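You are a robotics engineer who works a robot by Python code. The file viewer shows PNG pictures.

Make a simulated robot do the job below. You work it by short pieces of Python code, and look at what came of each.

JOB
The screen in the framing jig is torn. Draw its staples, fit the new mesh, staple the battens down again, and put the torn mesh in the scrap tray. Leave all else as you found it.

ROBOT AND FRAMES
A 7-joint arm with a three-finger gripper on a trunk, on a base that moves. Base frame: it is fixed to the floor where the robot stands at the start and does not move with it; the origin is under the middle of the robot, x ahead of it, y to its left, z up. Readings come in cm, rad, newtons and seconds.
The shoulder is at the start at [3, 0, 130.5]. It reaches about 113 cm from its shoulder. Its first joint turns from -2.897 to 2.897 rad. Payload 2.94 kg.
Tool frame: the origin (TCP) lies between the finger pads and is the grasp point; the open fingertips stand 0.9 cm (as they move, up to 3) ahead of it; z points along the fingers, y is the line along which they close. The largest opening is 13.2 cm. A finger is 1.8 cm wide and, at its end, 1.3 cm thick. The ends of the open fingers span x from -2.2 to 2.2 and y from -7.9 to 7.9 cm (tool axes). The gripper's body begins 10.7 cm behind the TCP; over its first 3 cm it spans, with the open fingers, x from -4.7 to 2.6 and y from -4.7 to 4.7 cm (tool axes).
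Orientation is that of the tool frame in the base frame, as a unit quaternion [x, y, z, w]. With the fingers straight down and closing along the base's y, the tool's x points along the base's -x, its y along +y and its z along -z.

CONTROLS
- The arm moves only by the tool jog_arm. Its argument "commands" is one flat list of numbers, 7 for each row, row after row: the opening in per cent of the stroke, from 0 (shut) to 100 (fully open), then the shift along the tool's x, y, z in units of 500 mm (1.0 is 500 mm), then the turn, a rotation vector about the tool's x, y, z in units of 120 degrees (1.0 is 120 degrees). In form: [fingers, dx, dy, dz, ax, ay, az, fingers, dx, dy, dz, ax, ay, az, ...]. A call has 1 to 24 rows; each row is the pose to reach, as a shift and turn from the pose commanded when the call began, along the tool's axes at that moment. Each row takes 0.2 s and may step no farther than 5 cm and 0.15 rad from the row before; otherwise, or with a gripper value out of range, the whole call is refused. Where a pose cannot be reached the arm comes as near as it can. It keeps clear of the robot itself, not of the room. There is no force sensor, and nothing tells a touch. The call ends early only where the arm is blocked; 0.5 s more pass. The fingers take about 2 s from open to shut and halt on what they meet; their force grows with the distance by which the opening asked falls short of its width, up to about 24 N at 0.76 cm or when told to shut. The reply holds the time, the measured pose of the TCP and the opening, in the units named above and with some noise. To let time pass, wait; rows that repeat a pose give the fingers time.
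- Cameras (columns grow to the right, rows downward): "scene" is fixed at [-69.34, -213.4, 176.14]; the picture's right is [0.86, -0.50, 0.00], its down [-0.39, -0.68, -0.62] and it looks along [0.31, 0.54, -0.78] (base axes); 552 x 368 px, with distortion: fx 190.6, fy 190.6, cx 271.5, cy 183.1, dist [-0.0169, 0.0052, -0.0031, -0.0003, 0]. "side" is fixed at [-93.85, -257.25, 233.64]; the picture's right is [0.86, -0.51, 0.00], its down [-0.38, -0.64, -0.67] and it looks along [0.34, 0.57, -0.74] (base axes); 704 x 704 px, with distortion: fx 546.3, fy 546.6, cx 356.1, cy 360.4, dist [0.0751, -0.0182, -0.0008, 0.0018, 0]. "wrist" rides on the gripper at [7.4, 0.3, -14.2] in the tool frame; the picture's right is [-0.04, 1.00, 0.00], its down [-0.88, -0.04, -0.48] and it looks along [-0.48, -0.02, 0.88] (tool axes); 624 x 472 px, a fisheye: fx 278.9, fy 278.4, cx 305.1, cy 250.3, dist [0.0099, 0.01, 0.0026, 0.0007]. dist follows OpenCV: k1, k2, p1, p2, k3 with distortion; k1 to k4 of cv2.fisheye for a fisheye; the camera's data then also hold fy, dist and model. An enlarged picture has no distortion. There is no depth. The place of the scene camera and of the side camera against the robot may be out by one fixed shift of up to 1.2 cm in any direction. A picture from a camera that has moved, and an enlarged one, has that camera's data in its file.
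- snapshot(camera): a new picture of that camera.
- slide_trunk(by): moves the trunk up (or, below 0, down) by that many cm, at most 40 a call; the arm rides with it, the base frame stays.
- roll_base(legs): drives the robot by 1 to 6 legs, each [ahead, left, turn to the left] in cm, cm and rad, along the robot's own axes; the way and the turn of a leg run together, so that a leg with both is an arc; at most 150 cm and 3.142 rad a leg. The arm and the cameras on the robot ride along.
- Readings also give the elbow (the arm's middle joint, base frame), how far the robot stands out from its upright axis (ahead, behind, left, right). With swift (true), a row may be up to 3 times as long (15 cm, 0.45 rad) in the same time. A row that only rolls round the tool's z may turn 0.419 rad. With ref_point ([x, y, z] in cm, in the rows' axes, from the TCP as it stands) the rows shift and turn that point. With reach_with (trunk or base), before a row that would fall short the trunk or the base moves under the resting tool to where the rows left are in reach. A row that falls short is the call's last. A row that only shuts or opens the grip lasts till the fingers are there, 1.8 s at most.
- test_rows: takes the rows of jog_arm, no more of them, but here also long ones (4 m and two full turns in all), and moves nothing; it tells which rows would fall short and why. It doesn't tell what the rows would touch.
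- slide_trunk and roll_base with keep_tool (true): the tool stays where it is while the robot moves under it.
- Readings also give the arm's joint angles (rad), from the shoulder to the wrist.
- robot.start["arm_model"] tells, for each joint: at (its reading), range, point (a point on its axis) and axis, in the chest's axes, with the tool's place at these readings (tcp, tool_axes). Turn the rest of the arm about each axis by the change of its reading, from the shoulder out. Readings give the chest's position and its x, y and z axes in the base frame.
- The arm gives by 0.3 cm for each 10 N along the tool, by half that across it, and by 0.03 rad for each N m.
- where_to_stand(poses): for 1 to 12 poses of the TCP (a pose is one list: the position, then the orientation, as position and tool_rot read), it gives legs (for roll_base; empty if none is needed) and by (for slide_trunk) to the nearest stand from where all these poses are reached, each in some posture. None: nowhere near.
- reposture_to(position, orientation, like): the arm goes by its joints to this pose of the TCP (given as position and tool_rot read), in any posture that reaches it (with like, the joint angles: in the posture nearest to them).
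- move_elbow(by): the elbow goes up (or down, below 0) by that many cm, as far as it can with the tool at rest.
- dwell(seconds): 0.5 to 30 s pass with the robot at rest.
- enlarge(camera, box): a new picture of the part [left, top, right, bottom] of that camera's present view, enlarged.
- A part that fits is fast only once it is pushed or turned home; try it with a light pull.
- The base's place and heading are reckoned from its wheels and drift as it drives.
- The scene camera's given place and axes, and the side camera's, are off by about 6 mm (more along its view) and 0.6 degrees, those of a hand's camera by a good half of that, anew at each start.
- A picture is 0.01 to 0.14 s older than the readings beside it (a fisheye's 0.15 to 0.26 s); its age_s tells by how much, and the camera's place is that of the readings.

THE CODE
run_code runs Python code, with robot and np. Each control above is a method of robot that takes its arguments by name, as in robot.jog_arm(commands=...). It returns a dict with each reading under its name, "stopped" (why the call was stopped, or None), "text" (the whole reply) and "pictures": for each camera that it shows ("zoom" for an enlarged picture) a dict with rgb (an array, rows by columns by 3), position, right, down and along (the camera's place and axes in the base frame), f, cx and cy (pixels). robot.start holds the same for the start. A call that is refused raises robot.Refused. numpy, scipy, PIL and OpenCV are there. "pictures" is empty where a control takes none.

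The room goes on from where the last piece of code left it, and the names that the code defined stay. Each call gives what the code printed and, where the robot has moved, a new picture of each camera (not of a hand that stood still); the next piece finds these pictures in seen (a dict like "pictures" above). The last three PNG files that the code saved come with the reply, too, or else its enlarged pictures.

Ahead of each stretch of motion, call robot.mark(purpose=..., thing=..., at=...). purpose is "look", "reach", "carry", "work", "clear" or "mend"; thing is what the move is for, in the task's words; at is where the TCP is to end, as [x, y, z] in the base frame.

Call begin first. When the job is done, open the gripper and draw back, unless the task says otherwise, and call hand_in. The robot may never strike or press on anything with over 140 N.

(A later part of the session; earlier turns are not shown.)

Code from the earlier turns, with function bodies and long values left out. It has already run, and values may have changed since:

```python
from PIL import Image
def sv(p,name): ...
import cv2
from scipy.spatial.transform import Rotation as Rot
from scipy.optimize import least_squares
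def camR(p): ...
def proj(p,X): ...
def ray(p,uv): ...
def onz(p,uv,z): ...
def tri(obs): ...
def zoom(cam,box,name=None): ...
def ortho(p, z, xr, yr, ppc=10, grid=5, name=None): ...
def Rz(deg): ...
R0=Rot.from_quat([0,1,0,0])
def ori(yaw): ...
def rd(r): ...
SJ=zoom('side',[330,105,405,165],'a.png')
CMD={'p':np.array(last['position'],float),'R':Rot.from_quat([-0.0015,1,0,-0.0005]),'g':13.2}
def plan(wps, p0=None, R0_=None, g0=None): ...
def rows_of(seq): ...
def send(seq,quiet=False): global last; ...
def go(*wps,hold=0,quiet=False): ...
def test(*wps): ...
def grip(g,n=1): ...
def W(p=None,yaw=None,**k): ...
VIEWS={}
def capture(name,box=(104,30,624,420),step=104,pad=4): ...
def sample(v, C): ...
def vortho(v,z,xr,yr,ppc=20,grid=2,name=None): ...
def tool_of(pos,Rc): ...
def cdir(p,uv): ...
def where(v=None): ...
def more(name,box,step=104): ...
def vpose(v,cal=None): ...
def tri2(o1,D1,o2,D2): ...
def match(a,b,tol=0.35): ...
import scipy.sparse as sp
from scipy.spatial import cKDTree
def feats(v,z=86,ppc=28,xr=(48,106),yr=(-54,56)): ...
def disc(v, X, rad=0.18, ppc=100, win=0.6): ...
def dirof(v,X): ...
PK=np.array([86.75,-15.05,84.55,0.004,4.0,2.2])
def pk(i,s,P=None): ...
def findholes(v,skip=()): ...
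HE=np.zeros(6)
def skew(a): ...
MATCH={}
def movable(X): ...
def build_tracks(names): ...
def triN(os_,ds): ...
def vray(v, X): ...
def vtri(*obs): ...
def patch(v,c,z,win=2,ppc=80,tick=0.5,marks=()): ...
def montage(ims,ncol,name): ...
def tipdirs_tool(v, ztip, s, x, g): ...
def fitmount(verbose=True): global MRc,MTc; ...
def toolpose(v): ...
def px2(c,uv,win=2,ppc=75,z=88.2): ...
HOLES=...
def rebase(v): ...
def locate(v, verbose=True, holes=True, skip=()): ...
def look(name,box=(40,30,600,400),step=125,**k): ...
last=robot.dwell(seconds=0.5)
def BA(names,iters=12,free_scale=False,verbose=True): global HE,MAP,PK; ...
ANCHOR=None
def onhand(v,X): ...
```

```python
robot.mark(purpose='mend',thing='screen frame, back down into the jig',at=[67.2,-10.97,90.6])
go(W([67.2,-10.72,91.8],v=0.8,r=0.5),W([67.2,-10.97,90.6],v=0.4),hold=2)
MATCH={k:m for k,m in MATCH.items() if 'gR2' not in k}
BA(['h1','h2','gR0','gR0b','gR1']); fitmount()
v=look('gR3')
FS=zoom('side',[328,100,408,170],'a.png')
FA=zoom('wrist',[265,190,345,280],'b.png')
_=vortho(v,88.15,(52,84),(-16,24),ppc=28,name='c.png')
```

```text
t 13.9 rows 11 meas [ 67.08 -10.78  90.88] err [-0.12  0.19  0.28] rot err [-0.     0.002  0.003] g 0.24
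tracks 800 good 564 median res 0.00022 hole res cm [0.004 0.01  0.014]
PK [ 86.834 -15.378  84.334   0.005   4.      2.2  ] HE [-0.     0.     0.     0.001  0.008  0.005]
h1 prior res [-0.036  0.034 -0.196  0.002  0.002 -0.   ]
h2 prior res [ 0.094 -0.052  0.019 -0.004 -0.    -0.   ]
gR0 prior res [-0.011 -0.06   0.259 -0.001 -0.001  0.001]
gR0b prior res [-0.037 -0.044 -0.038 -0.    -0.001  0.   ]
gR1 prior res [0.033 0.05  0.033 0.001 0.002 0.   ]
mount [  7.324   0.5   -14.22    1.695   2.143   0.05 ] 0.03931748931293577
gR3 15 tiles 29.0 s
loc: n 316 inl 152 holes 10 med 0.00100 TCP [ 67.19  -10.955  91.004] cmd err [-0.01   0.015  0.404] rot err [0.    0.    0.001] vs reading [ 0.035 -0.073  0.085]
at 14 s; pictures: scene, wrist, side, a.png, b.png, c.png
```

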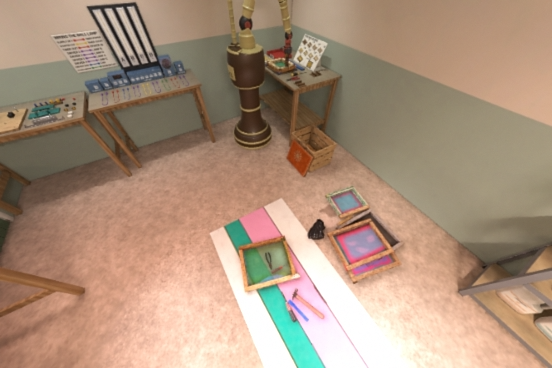

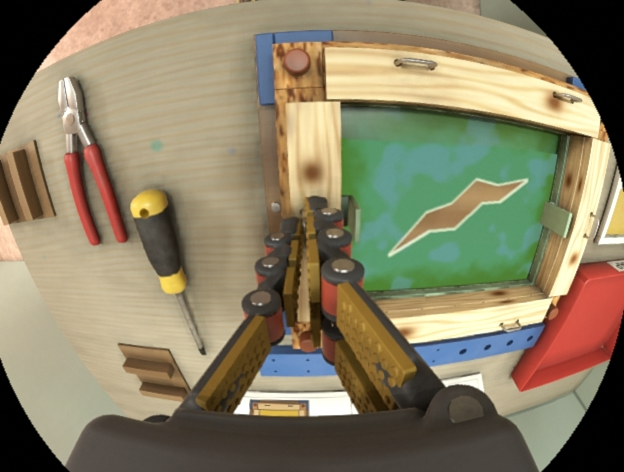

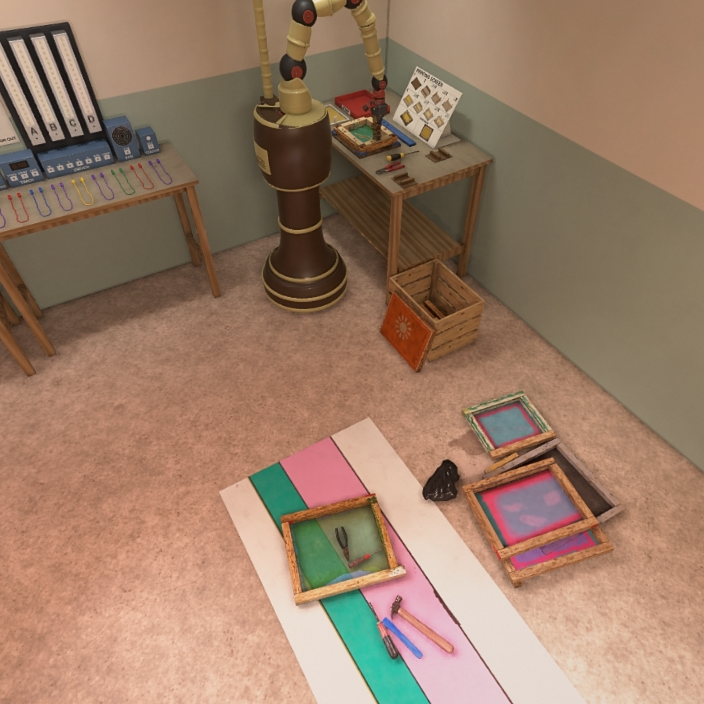

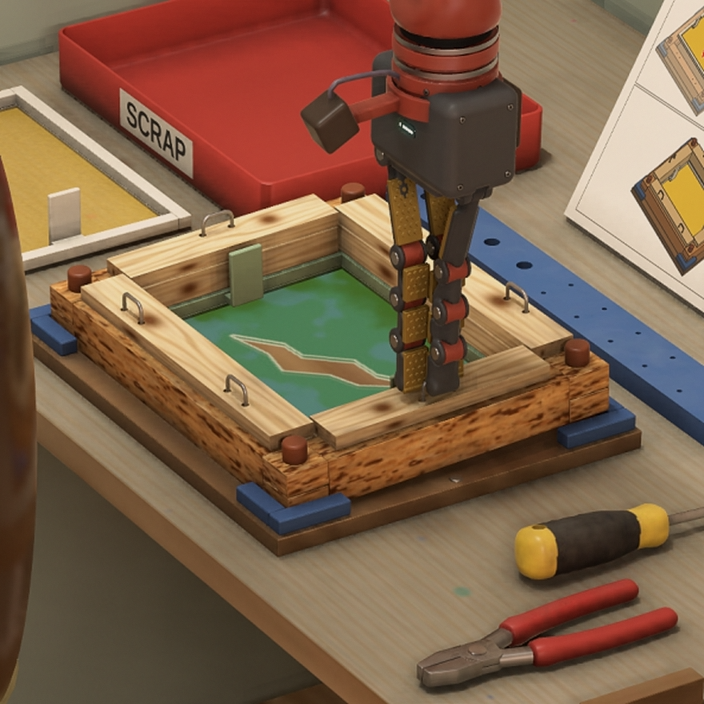

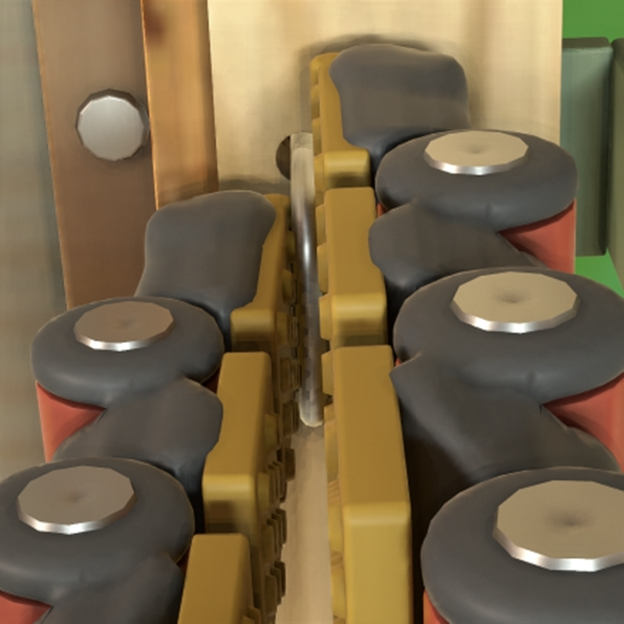

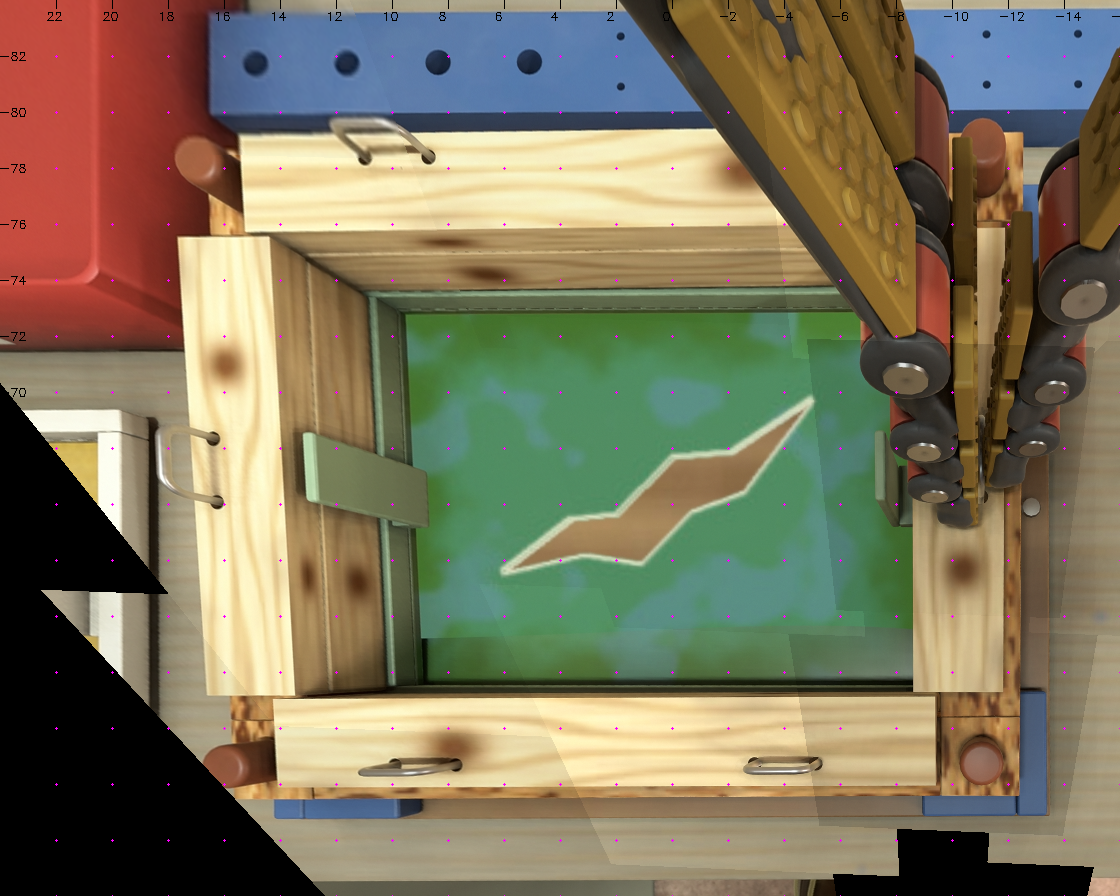

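```python
def isframe(X): return 55.1<X[0]<79.0 and -12.55<X[1]<17.5 and X[2]>83.7
def movable(X): return 54.5<X[0]<79.5 and -12.9<X[1]<18 and X[2]>83.3 and not(X[2]<84.7 and (X[0]<55.3 or X[1]<-12.5))
def pnp(v,mp,o,Rc,rad=0.07,thr=0.92,prior=(2,0.1)):
    F=v['F']; o=o.copy();Rc=Rc.copy(); o0=o.copy();Rc0=Rc.copy()
    XX=np.array([m[0] for m in mp]); tree=cKDTree(F['C'])
    for rd_ in (rad,0.006):
        C=(XX-o)@Rc.T; C/=np.linalg.norm(C,axis=1)[:,None]; X=[];c=[]
        for m,nb in zip(mp,tree.query_ball_point(C,rd_)):
            if not nb: continue
            de=np.array([VIEWS[n]['F']['de'][i] for n,i in m[1]]); s=(F['de'][nb]@de.T).max(1); k=s.argmax()
            if s[k]>thr: X.append(m[0]);c.append(F['C'][nb[k]])
        X=np.array(X);c=np.array(c);e1=np.cross(c,[0,1,0.01]);e1/=np.linalg.norm(e1,axis=1)[:,None];E=np.stack([e1,np.cross(c,e1)],1)
        for it in range(30):
            q=(X-o)@Rc.T;L=np.linalg.norm(q,axis=1);u=q/L[:,None];res=np.einsum('nij,nj->ni',E,u);rn=np.linalg.norm(res,axis=1)
            w=1/np.sqrt(1+(rn/max(0.0005,rd_/3*0.75**it))**2)/0.0005
            J=np.concatenate([-(E@Rc)/L[:,None,None],np.cross(u[:,None,:],E)],2)*w[:,None,None]
            s=np.r_[[prior[0]]*3,[prior[1]]*3]; J=np.vstack([J.reshape(-1,6),np.diag(1/s)]); r=np.r_[(res*w[:,None]).ravel(),np.r_[o-o0,Rot.from_matrix(Rc@Rc0.T).as_rotvec()]/s]
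            dx=np.linalg.lstsq(J,-r,rcond=None)[0];o+=dx[:3];Rc=Rot.from_rotvec(dx[3:]).as_matrix()@Rc
    return o,Rc,(len(X),int((rn<0.001).sum()))
def framepose(v,rad=0.07,sel=None):
    o,Rc=vpose(v); o2,Rc2,inf=pnp(v,[m for m in MAP if (sel or isframe)(m[0]) and m[2]>0.002],o,Rc,rad)
    Rm=Rc.T@Rc2; t=o-Rm@o2
    return Rm,t,inf
v=VIEWS['gR3']; locate(v)
Rm,t,inf=framepose(v); print(inf,Rot.from_matrix(Rm).as_rotvec())
for nm,X in dict(NR=(55.45,-12.35,83.6),FR=(78.7,-12.25,83.6),NL=(55.3,17.0,83.6),FL=(78.6,17.1,83.6),grip=(67.2,-10.97,89.3)).items(): print(nm,Rm@X+t-X)
for n,f in (('h1','a.png'),): _=vortho(VIEWS[n],87.15,(52,84),(-16,24),ppc=28,name=f)
_=vortho(VIEWS['h1'],84.6,(52,84),(-16,24),ppc=28,name='b.png')
FS=zoom('side',[378,128,406,156],'c.png')
```

```text
loc: n 166 inl 143 holes 10 med 0.00030 TCP [ 67.171 -10.965  91.015] cmd err [-0.029  0.005  0.415] rot err [0.001 0.    0.002] vs reading [ 0.013 -0.095  0.096]
(152, 64) [-0.004 -0.042 -0.   ]
NR [ 0.117 -0.024  0.052]
FR [ 0.097 -0.028  1.028]
NL [ 0.128 -0.024 -0.063]
FL [ 0.107 -0.029  0.915]
grip [-0.132 -0.005  0.535]
at 14 s; pictures: a.png, b.png, c.png
```

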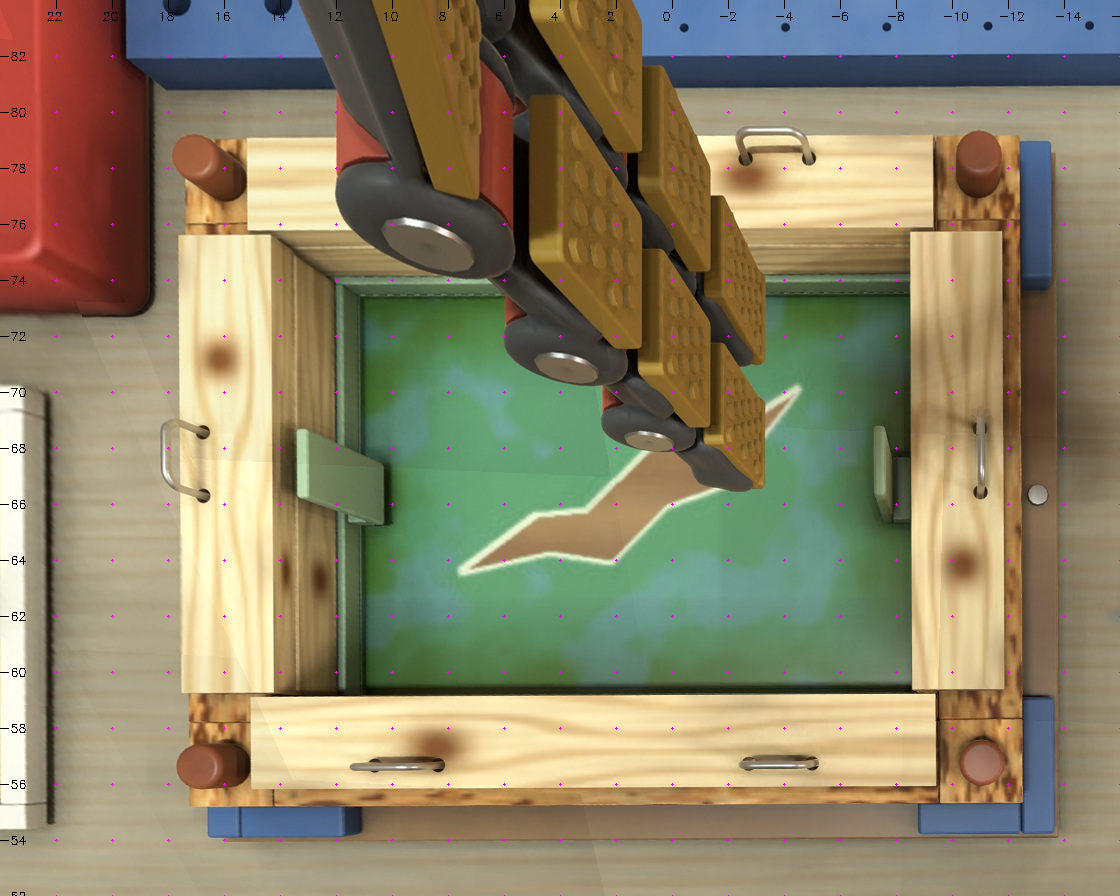

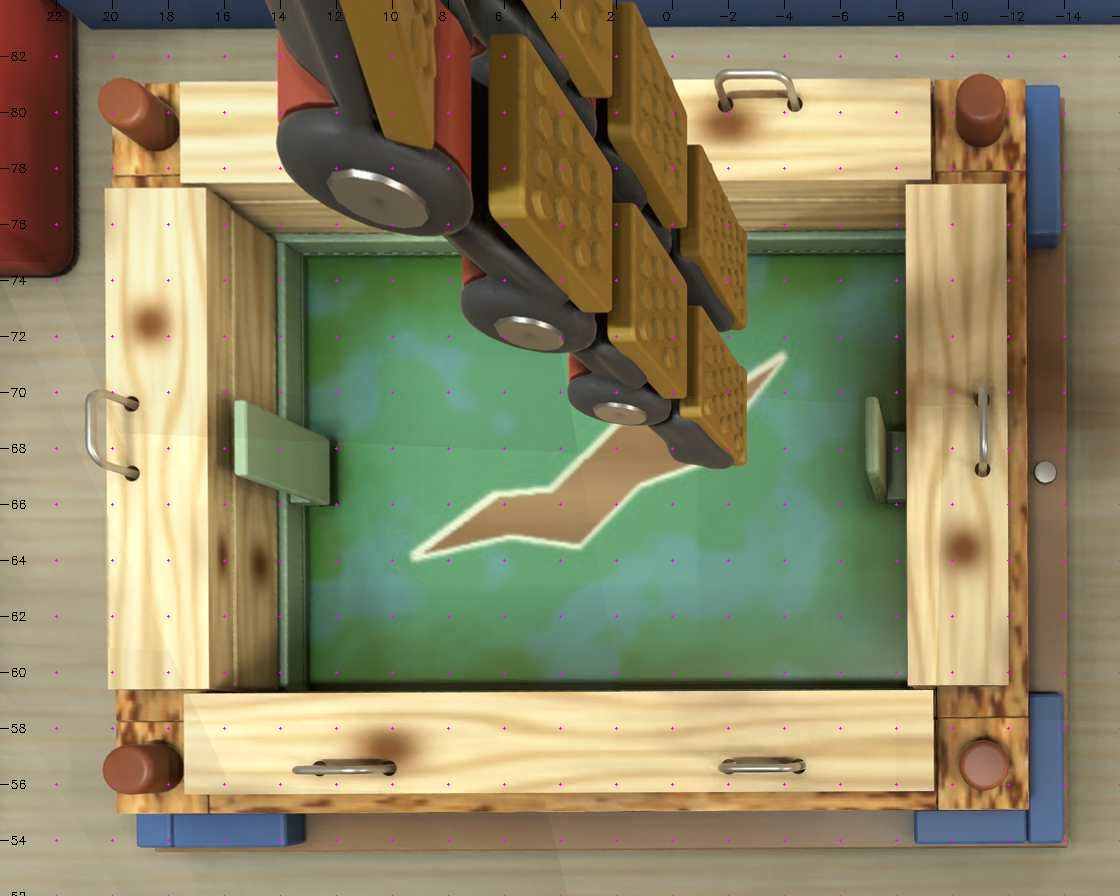

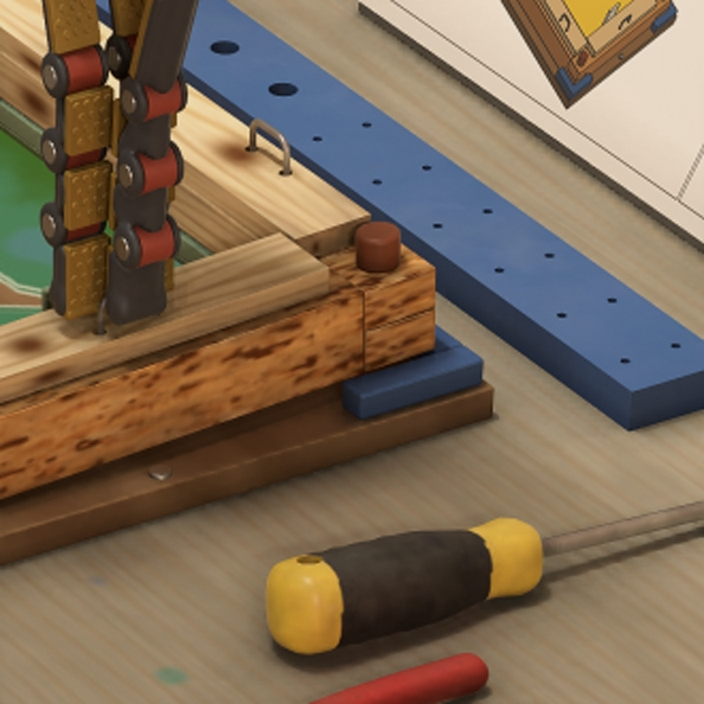

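```python
robot.mark(purpose='mend',thing='screen frame, back down into the jig',at=[67.2,-10.97,90.6])
go(W([67.1,-10.97,91.15],0.8,v=0.4),W([66.85,-10.97,91.1],1.8,v=0.2),W([67.0,-10.97,90.7],1.3,v=0.25),W([67.2,-10.97,90.6],0.3,v=0.2),hold=2)
v=look('gR4')
Rm,t,inf=framepose(v); print(inf,Rot.from_matrix(Rm).as_rotvec())
def showframe(Rm,t):
    for nm,X in dict(NR=(55.45,-12.35,83.6),FR=(78.7,-12.25,83.6),NL=(55.3,17.0,83.6),FL=(78.6,17.1,83.6)).items(): print(nm,Rm@X+t-X)
showframe(Rm,t)
FS=zoom('side',[328,100,408,170],'a.png')
```

```text
t 15.8 rows 9 meas [ 67.04 -10.79  90.87] err [-0.16  0.18  0.27] rot err [ 0.004  0.002 -0.001] g 0.24
gR4 15 tiles 26.3 s
loc: n 167 inl 137 holes 10 med 0.00033 TCP [ 67.132 -10.978  91.007] cmd err [-0.068 -0.008  0.407] rot err [ 0.003  0.003 -0.001] vs reading [-0.025  0.021 -0.041]
(163, 69) [-0.003 -0.039 -0.001]
NR [ 0.081 -0.025  0.047]
FR [ 0.064 -0.049  0.951]
NL [ 0.115 -0.025 -0.061]
FL [ 0.098 -0.049  0.845]
at 16 s; pictures: scene, wrist, side, a.png
```

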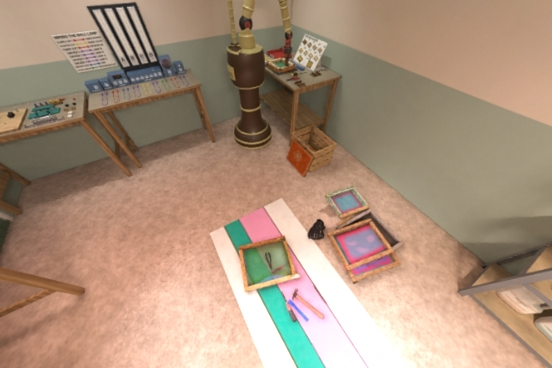

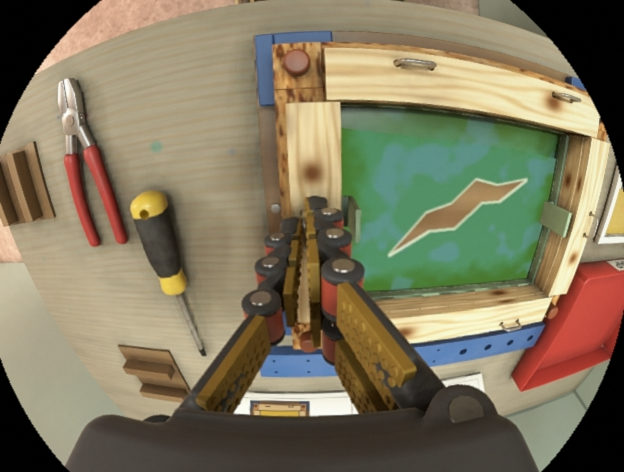

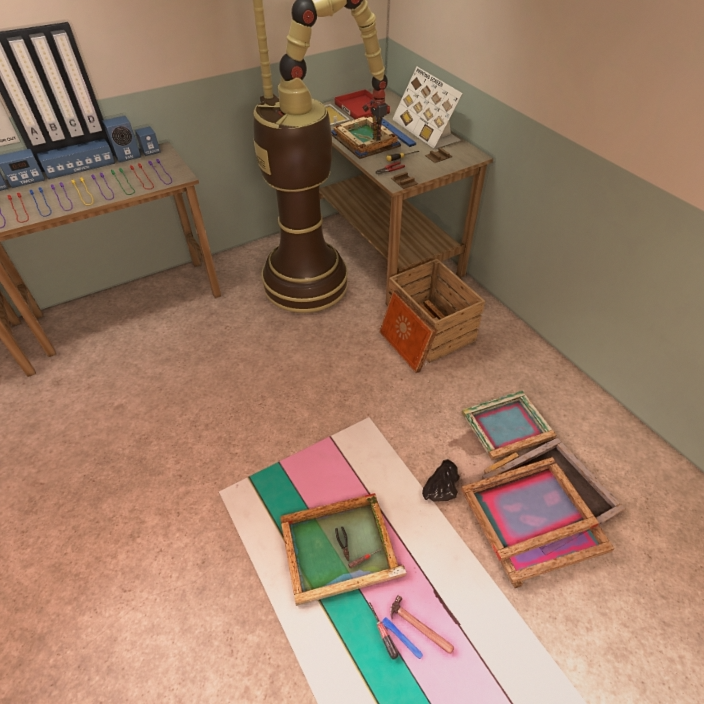

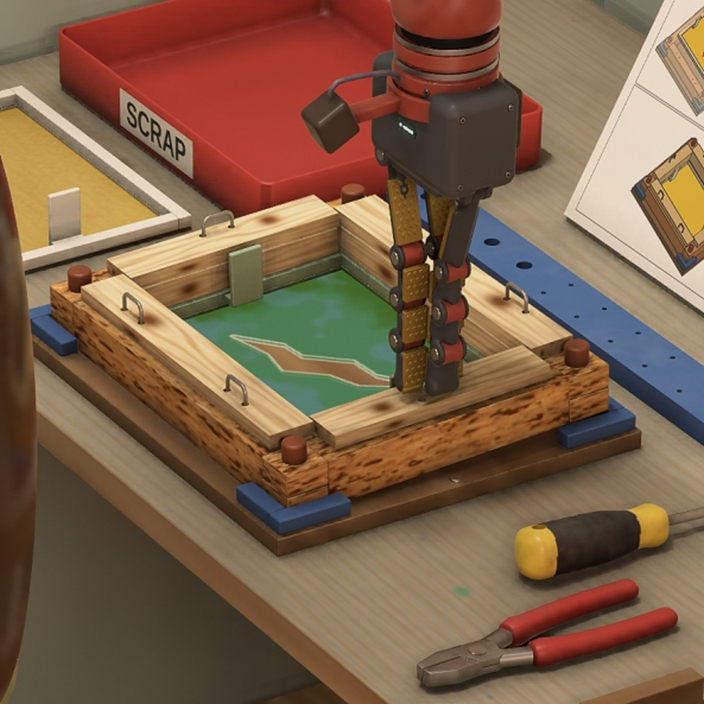

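```python
Xs=np.array([m[0] for m in MAP]); w=np.array([m[2] for m in MAP])
k=(Xs[:,0]>53)&(Xs[:,0]<82)&(Xs[:,1]<-12.55)&(Xs[:,1]>-14.5)&(w>0.003); print(Xs[k][np.argsort(Xs[k,0])])
montage([patch(VIEWS[n],c,85.0,win=3,ppc=50) for c in ((78.5,-12),(56,-12)) for n in ('h1','h2','gR0b','gR4')],4,'a.png')
FS=zoom('side',[386,136,402,152],'b.png')
FS=zoom('side',[352,146,372,166],'c.png')
```

```text
[[ 59.02  -13.025  85.748]
 [ 59.544 -13.224  84.5  ]]
at 16 s; pictures: a.png, b.png, c.png
```

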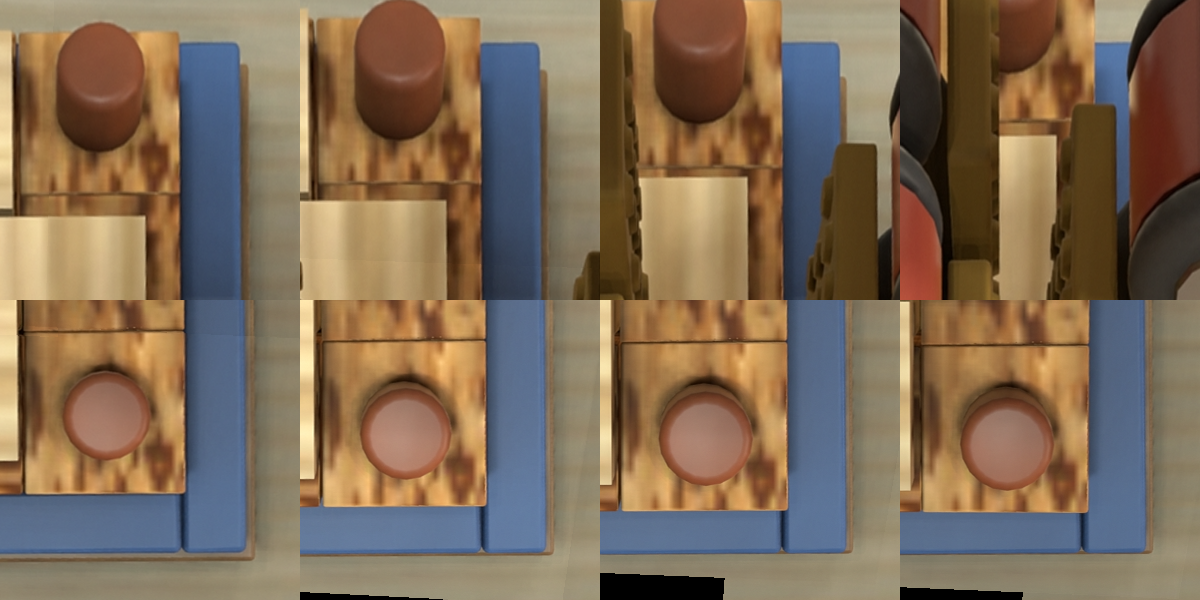

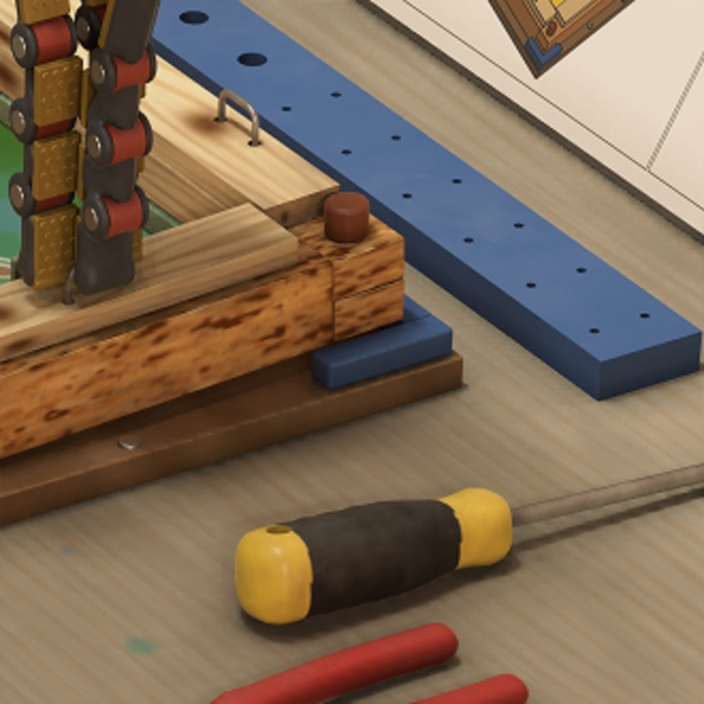

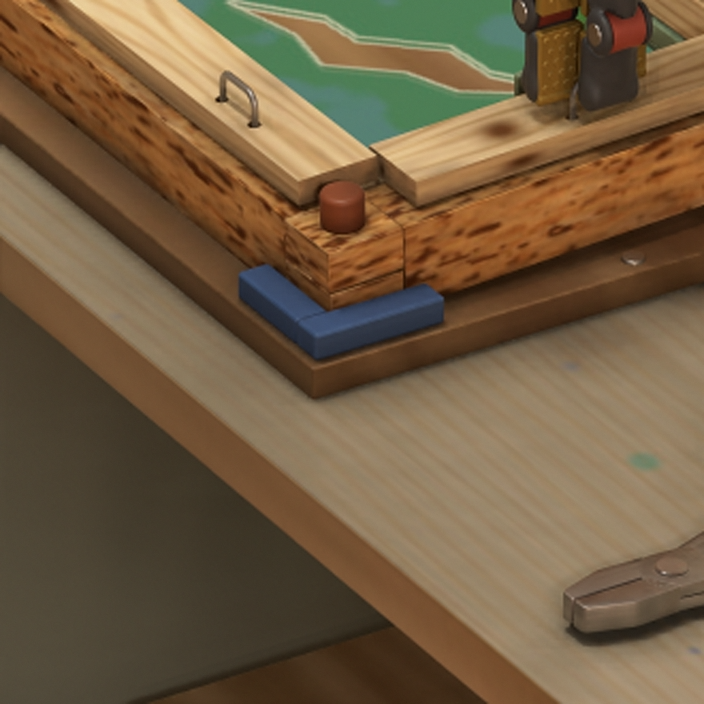

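```python
robot.mark(purpose='mend',thing='screen frame, back down into the jig',at=[67.2,-10.97,90.6])
go(W([67.15,-10.9,91.3],0.3,v=0.4),W([66.9,-10.6,91.25],-0.5,v=0.2),W([66.95,-10.65,90.6],-0.5,v=0.25),W([67.2,-10.97,90.6],0.3,v=0.2),hold=2)
v=look('gR5')
Rm,t,inf=framepose(v); print(inf,Rot.from_matrix(Rm).as_rotvec()); showframe(Rm,t)
FS=zoom('side',[328,100,408,170],'a.png')
```

```text
t 18.3 rows 12 meas [ 67.09 -10.61  90.83] err [-0.11  0.36  0.23] rot err [-0.     0.008 -0.001] g 0.24
gR5 15 tiles 27.0 s
loc: n 157 inl 123 holes 10 med 0.00035 TCP [ 67.046 -10.897  90.94 ] cmd err [-0.154  0.073  0.34 ] rot err [ 0.001  0.009 -0.002] vs reading [0.005 0.022 0.045]
(147, 61) [-0.01  -0.033 -0.005]
NR [-0.034  0.103  0.226]
FR [-0.046 -0.011  0.988]
NL [ 0.12   0.102 -0.069]
FL [ 0.108 -0.012  0.695]
at 18 s; pictures: scene, wrist, side, a.png
```

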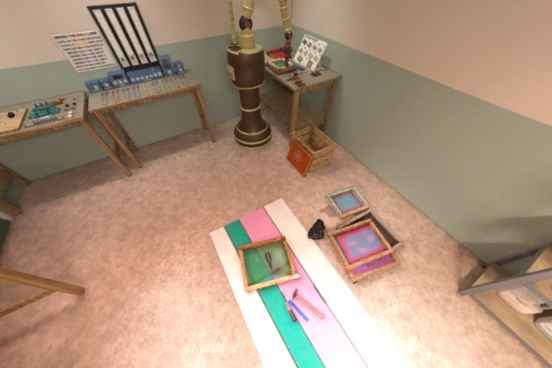

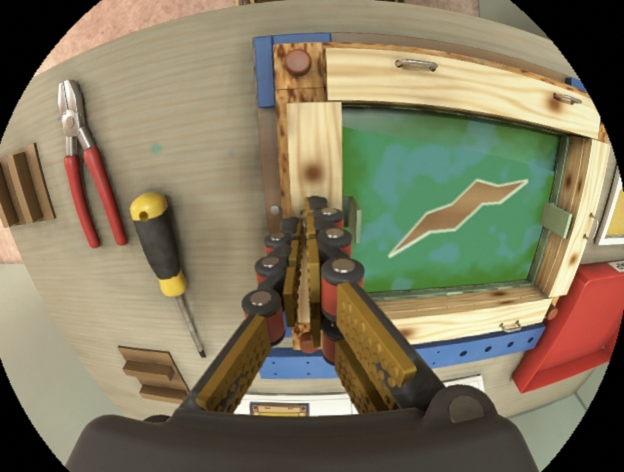

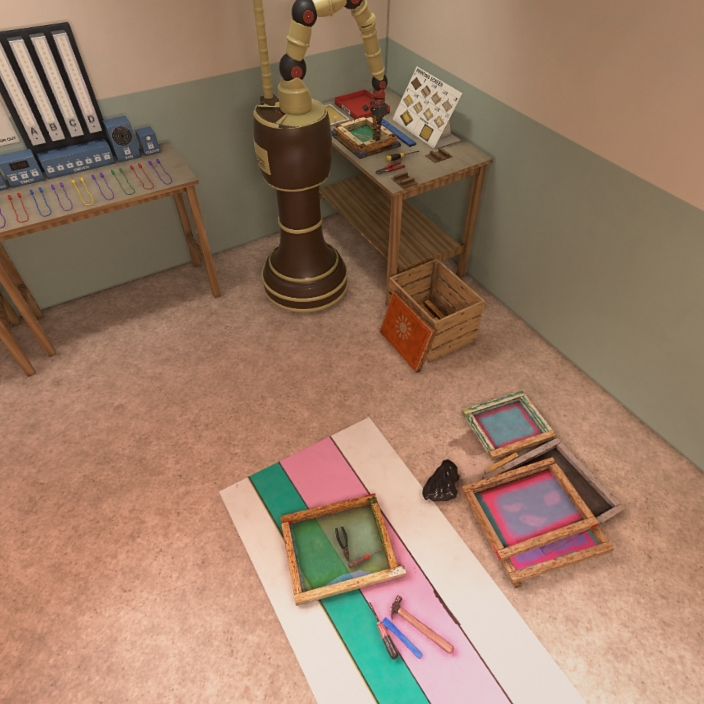

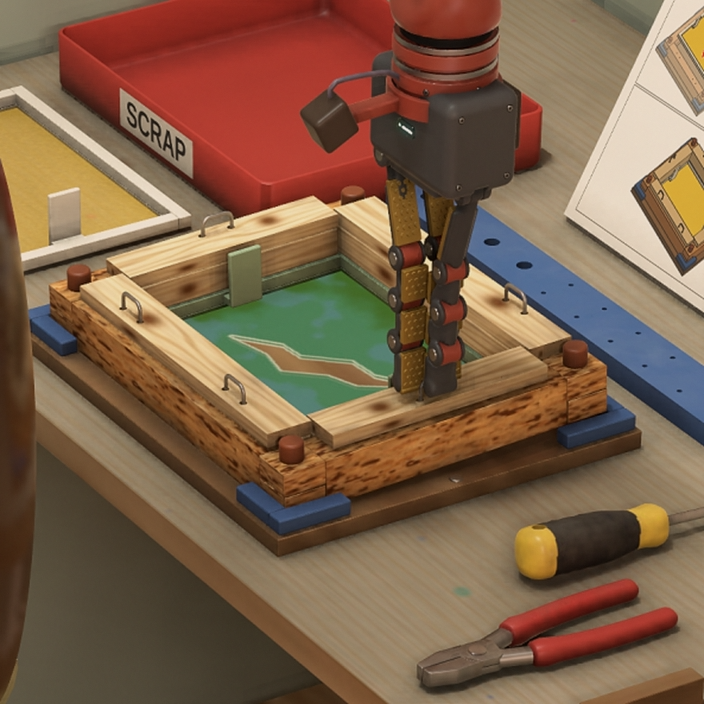

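```python
robot.mark(purpose='mend',thing='screen frame, back down into the jig',at=[67.2,-10.97,90.6])
go(W([67.25,-10.85,91.35],0.8,v=0.4),W([67.3,-10.5,91.3],1.5,v=0.2),W([67.3,-10.55,90.6],1.5,v=0.25),hold=2)
v=look('gR6')
Rm,t,inf=framepose(v); print(inf,Rot.from_matrix(Rm).as_rotvec()); showframe(Rm,t)
FS=zoom('side',[328,100,408,170],'a.png')
FS=zoom('side',[386,136,402,152],'b.png')
```

```text
t 20.4 rows 10 meas [ 67.23 -10.51  90.54] err [-0.07  0.04 -0.06] rot err [-0.002  0.004 -0.006] g 0.27
gR6 15 tiles 26.4 s
loc: n 148 inl 124 holes 10 med 0.00030 TCP [ 67.312 -10.712  90.493] cmd err [ 0.012 -0.162 -0.107] rot err [-0.002  0.005 -0.005] vs reading [ 0.004  0.076 -0.023]
(164, 84) [-0.002 -0.001  0.002]
NR [0.132 0.131 0.018]
FR [0.132 0.186 0.036]
NL [ 0.062  0.13  -0.038]
FL [ 0.062  0.186 -0.02 ]
at 20 s; pictures: scene, wrist, side, a.png, b.png
```

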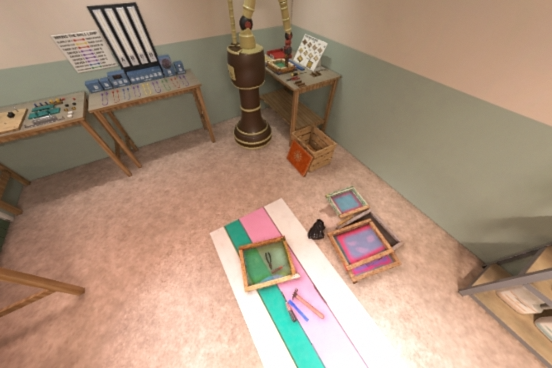

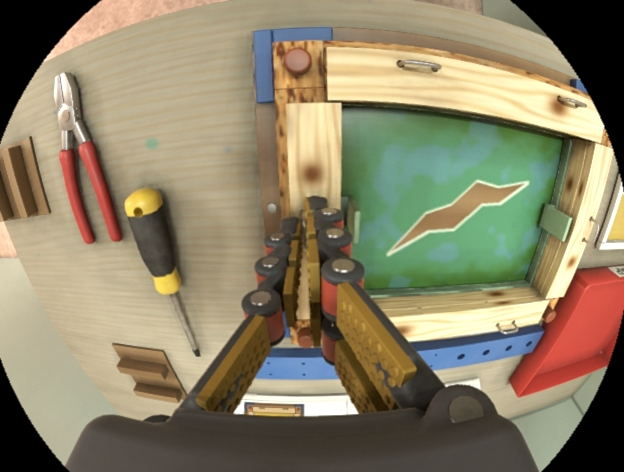

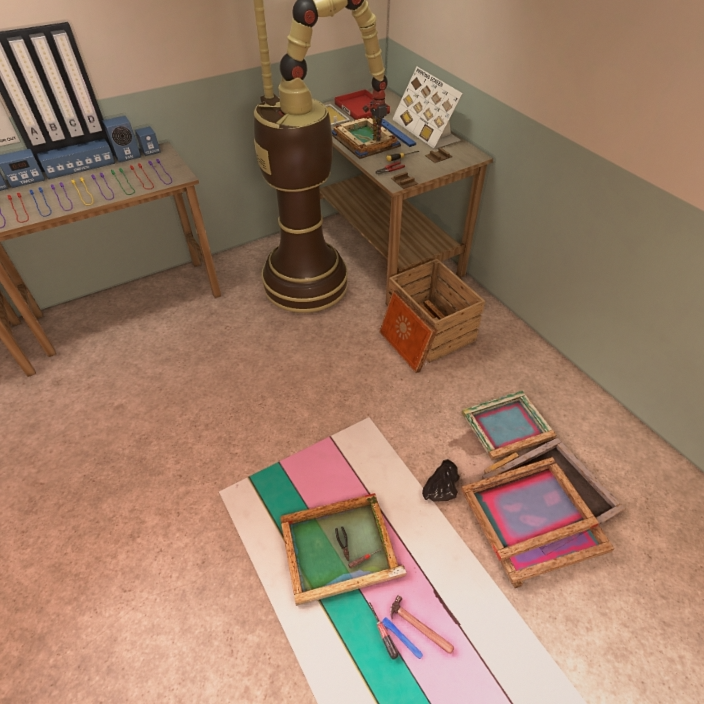

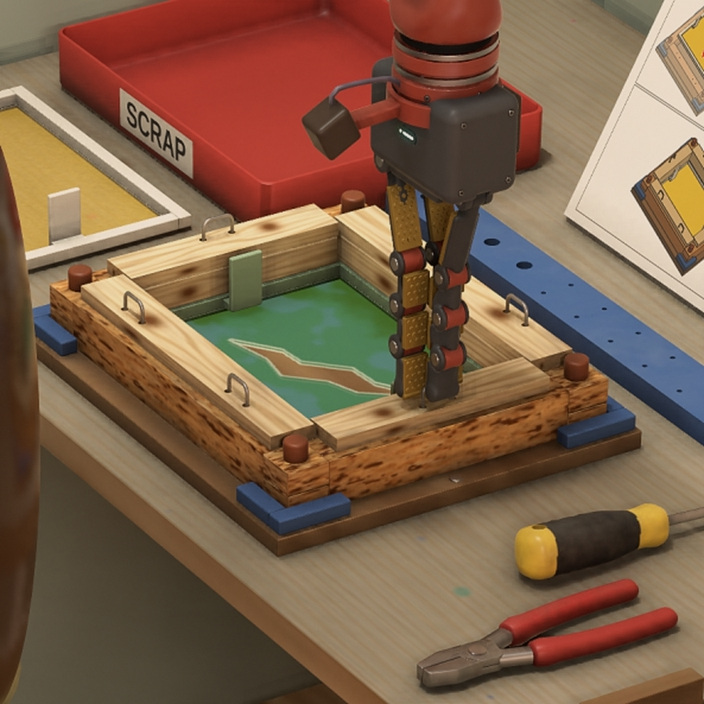

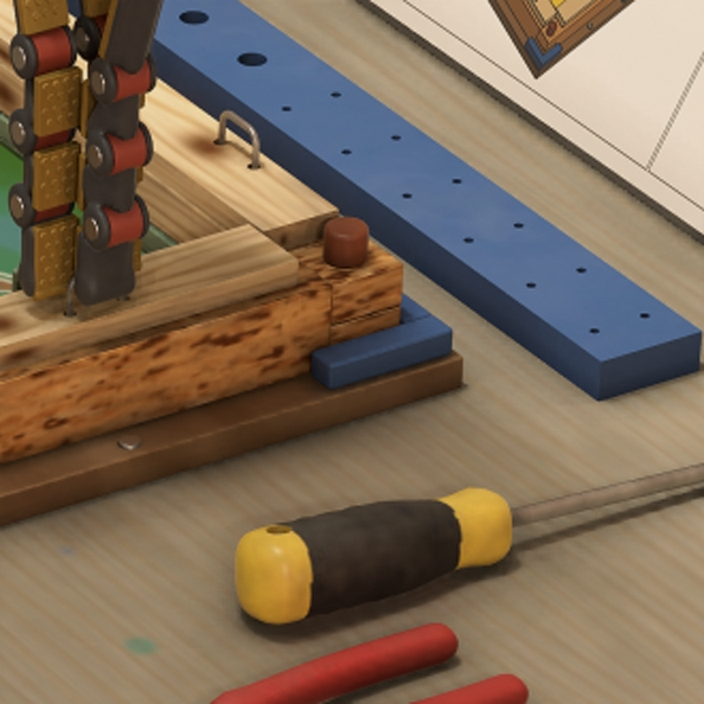

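```python
CMD['p']=CMD['p']+[-0.02,-0.02,-0.12]
robot.mark(purpose='mend',thing='staple of the right batten, regrip low',at=[67.33,-10.81,90.1])
go(W([67.33,-10.81,90.48],0.45,g=0.9,v=0.3),W([67.33,-10.81,90.0],0.45,g=0.9,v=0.25))
grip(0,2)
v=look('gR7')
Rm,t,inf=framepose(v,0.02); print(inf,Rot.from_matrix(Rm).as_rotvec()); showframe(Rm,t)
FA=zoom('wrist',[265,190,345,280],'a.png')
FS=zoom('side',[366,122,398,154],'b.png')
```

```text
t 21.5 rows 5 meas [ 67.31 -10.63  89.85] err [-0.02  0.18 -0.15] rot err [-0.     0.002  0.004] g 0.79
t 22.7 rows 2 meas [ 67.27 -10.63  89.8 ] err [-0.06  0.18 -0.2 ] rot err [-0.     0.004  0.004] g 0.27
gR7 15 tiles 31.5 s
loc: n 140 inl 109 holes 10 med 0.00042 TCP [ 67.31  -10.817  89.93 ] cmd err [-0.02  -0.007 -0.07 ] rot err [0.001 0.006 0.005] vs reading [0.04  0.049 0.106]
(165, 74) [-0.001 -0.001  0.003]
NR [0.138 0.113 0.005]
FR [0.138 0.172 0.029]
NL [ 0.063  0.113 -0.028]
FL [ 0.063  0.172 -0.005]
at 23 s; pictures: scene, wrist, side, a.png, b.png
```

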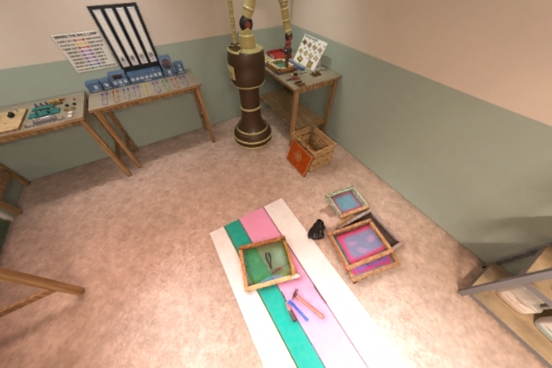

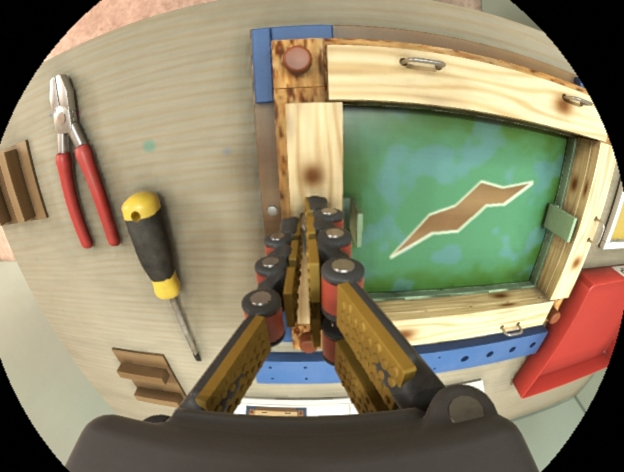

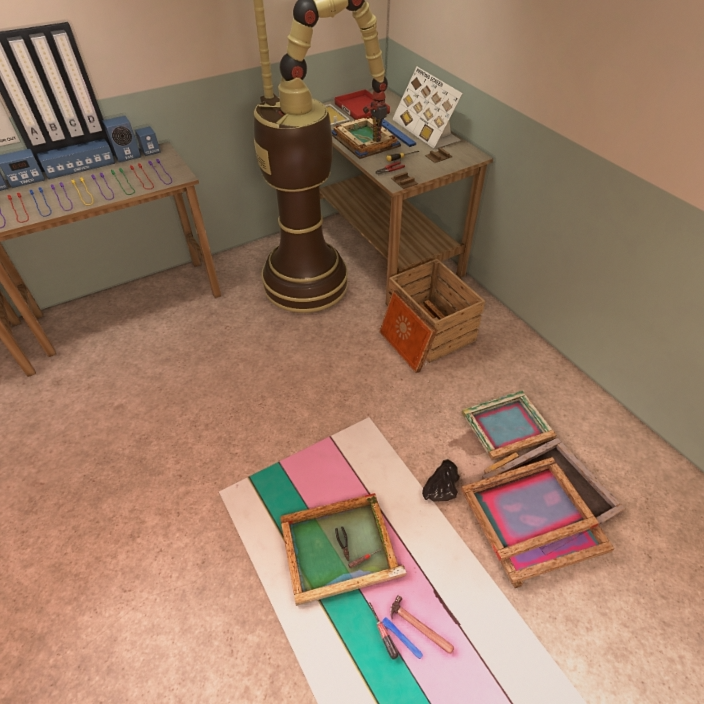

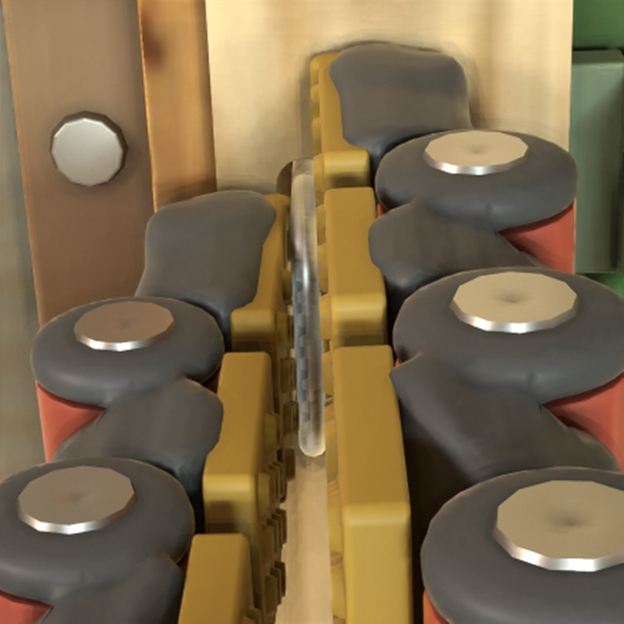

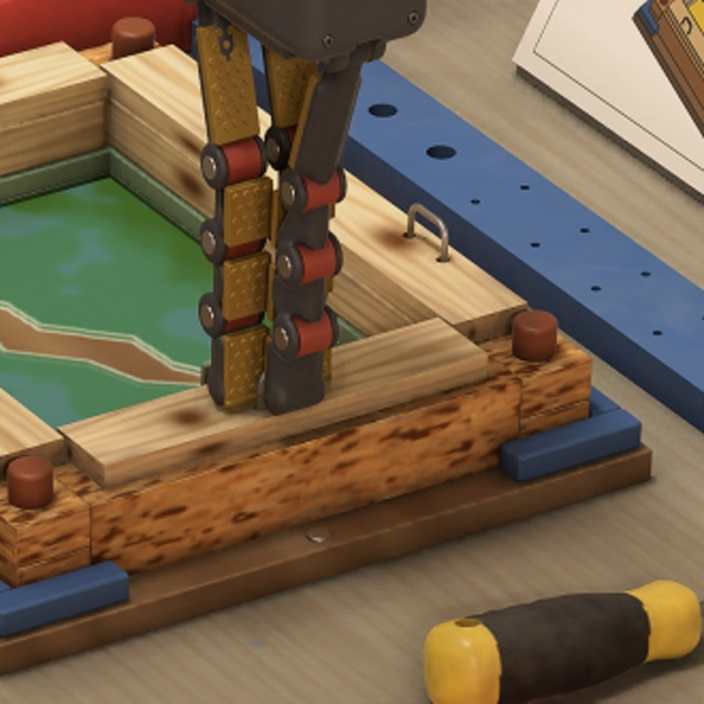

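```python
print(np.array([proj(FS,pk(i,s))[0] for i in range(6) for s in (-1,1)]))
print(proj(FS,[pk(6,0),pk(7,0)]))
SIDE=dict(dp=np.zeros(3),dr=np.zeros(3))
def sidefix(p,S=None):
    S=S or SIDE; q=dict(p); Rc=Rot.from_rotvec(S['dr']).as_matrix()@camR(p); q['right'],q['down'],q['along']=Rc; q['position']=np.array(p['position'])+S['dp']; return q
Rm7,t7=Rm,t
FR_=[Rm@(h-[0,0,0.05])+t for h in HOLES['FR']]
SOBS=[(FS,(657,333),pk(2,-1)),(FS,(596,289),pk(3,-1)),(FS,(645,274),pk(3,1)),(FS,(535,245),pk(4,-1)),(FS,(585,230),pk(4,1)),(FS,(475,202),pk(5,-1)),(FS,(525,187),pk(5,1)),(FS,(441,152),pk(6,0)),(FS,(383,110),pk(7,0)),
 (FS,(408,236),FR_[0]),(FS,(443,260),FR_[1])]
for k in ('NR','NL'): print(k,proj(SJ,HOLES[k]))
f=lambda q: np.r_[np.concatenate([proj(sidefix(p,dict(dp=q[:3],dr=q[3:])),X)[0]-uv for p,uv,X in SOBS]),q[:3]/1.0,q[3:]/0.01]
s=least_squares(f,np.zeros(6)); print(s.x,s.fun); SIDE=dict(dp=s.x[:3],dr=s.x[3:])
def wristfix(p,v):
    q=dict(p); o,Rc=vpose(v); q['position']=o; q['right'],q['down'],q['along']=Rc; return q
X,e=tri([(wristfix(FA,v),(315,58)),(sidefix(FS),(225,408))]); a,b=toolpose(v); print(X,e,b.inv().apply(X-a))
im=np.array(FS['rgb']).astype(np.uint8)[330:450,190:350]; Image.fromarray(cv2.resize(im,None,fx=6,fy=6,interpolation=cv2.INTER_CUBIC)).save('a.png')
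```

```text
[[800.253 413.291]
 [850.844 398.066]
 [736.564 367.618]
 [786.94  352.614]
 [673.798 322.608]
 [723.961 307.821]
 [611.936 278.246]
 [661.886 263.67 ]
 [550.958 234.518]
 [600.696 220.149]
 [490.845 191.41 ]
 [540.372 177.245]]
[[456.266 141.918]
 [397.725 100.11 ]]
NR [[233.403 385.513]
 [252.71  400.759]]
NL [[123.62  298.797]
 [141.916 313.244]]
[-0.494 -0.077  3.592  0.007  0.001 -0.008] [ 1.436  0.568  0.595  0.179  1.133  0.035  0.626  0.416 -0.043  0.48   0.51   0.266 -0.364  0.534 -0.281  0.441 -0.844  0.577 -0.821 -1.936 -1.941
 -1.534 -0.494 -0.077  3.592  0.736  0.062 -0.772]
[ 64.907 -10.684  88.489] [0.062, 0.062] [2.392 0.163 1.456]
at 23 s; pictures: a.png
```

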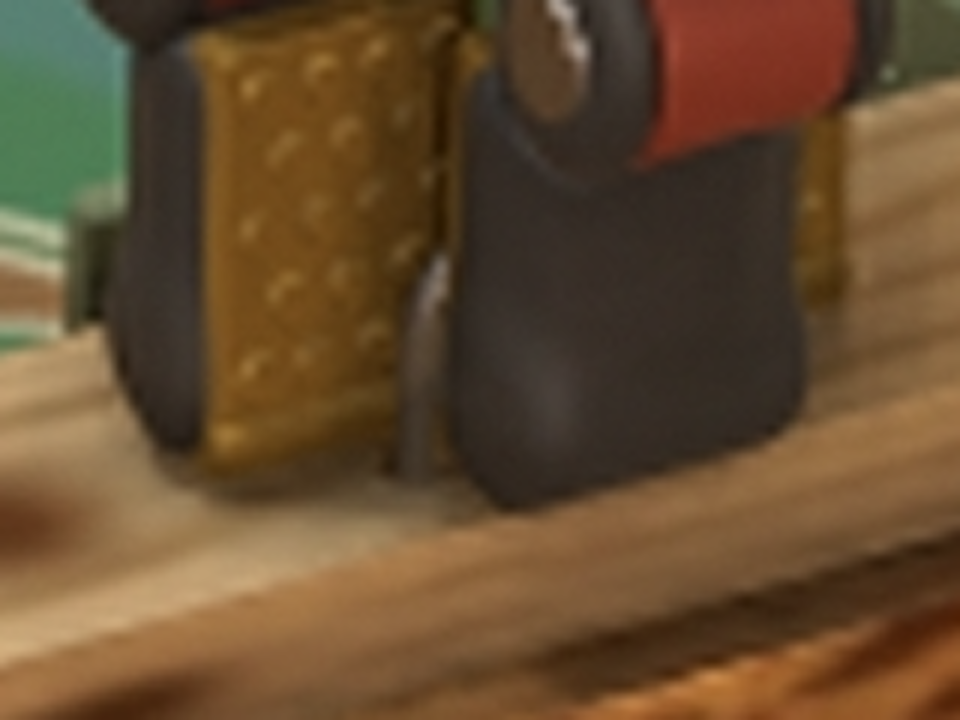

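```python
def tilt_about(p,R,pivot,deg):
    # lean the hand toward tool +x (deg>0) about a pivot given in tool axes
    R2=R*Rot.from_rotvec([0,-np.radians(deg),0]); pv=p+R.apply(pivot); return pv-R2.apply(pivot),R2
p_,R_=tilt_about(np.array([67.33,-10.81,89.5]),ori(0.3),[2.3,0,1.5],11); print(p_,R_.apply([0,0,-1]))
robot.mark(purpose='work',thing='staple of the right batten, lever it loose',at=[float(x) for x in p_])
go(W([67.35,-10.81,89.95],0.3,g=0.7,v=0.3),W([67.35,-10.81,89.45],0.3,g=0.7,v=0.25))
grip(0,2)
v=look('gR8',box=(165,30,600,400))
FS=zoom('side',[366,122,398,154],'b.png')
```

```text
[ 67.002 -10.812  89.911] [-0.191 -0.001  0.982]
t 24.1 rows 4 meas [ 67.42 -10.67  89.83] err [0.07 0.14 0.38] rot err [-0.     0.006  0.003] g 0.69
t 24.8 rows 2 meas [ 67.37 -10.52  89.84] err [0.02 0.29 0.39] rot err [0.006 0.004 0.003] g 0.17
gR8 12 tiles 23.4 s
loc: n 73 inl 63 holes 10 med 0.00034 TCP [ 67.417 -10.793  89.847] cmd err [0.067 0.017 0.397] rot err [0.003 0.004 0.002] vs reading [ 0.017 -0.125  0.088]
at 25 s; pictures: scene, wrist, side, b.png
```

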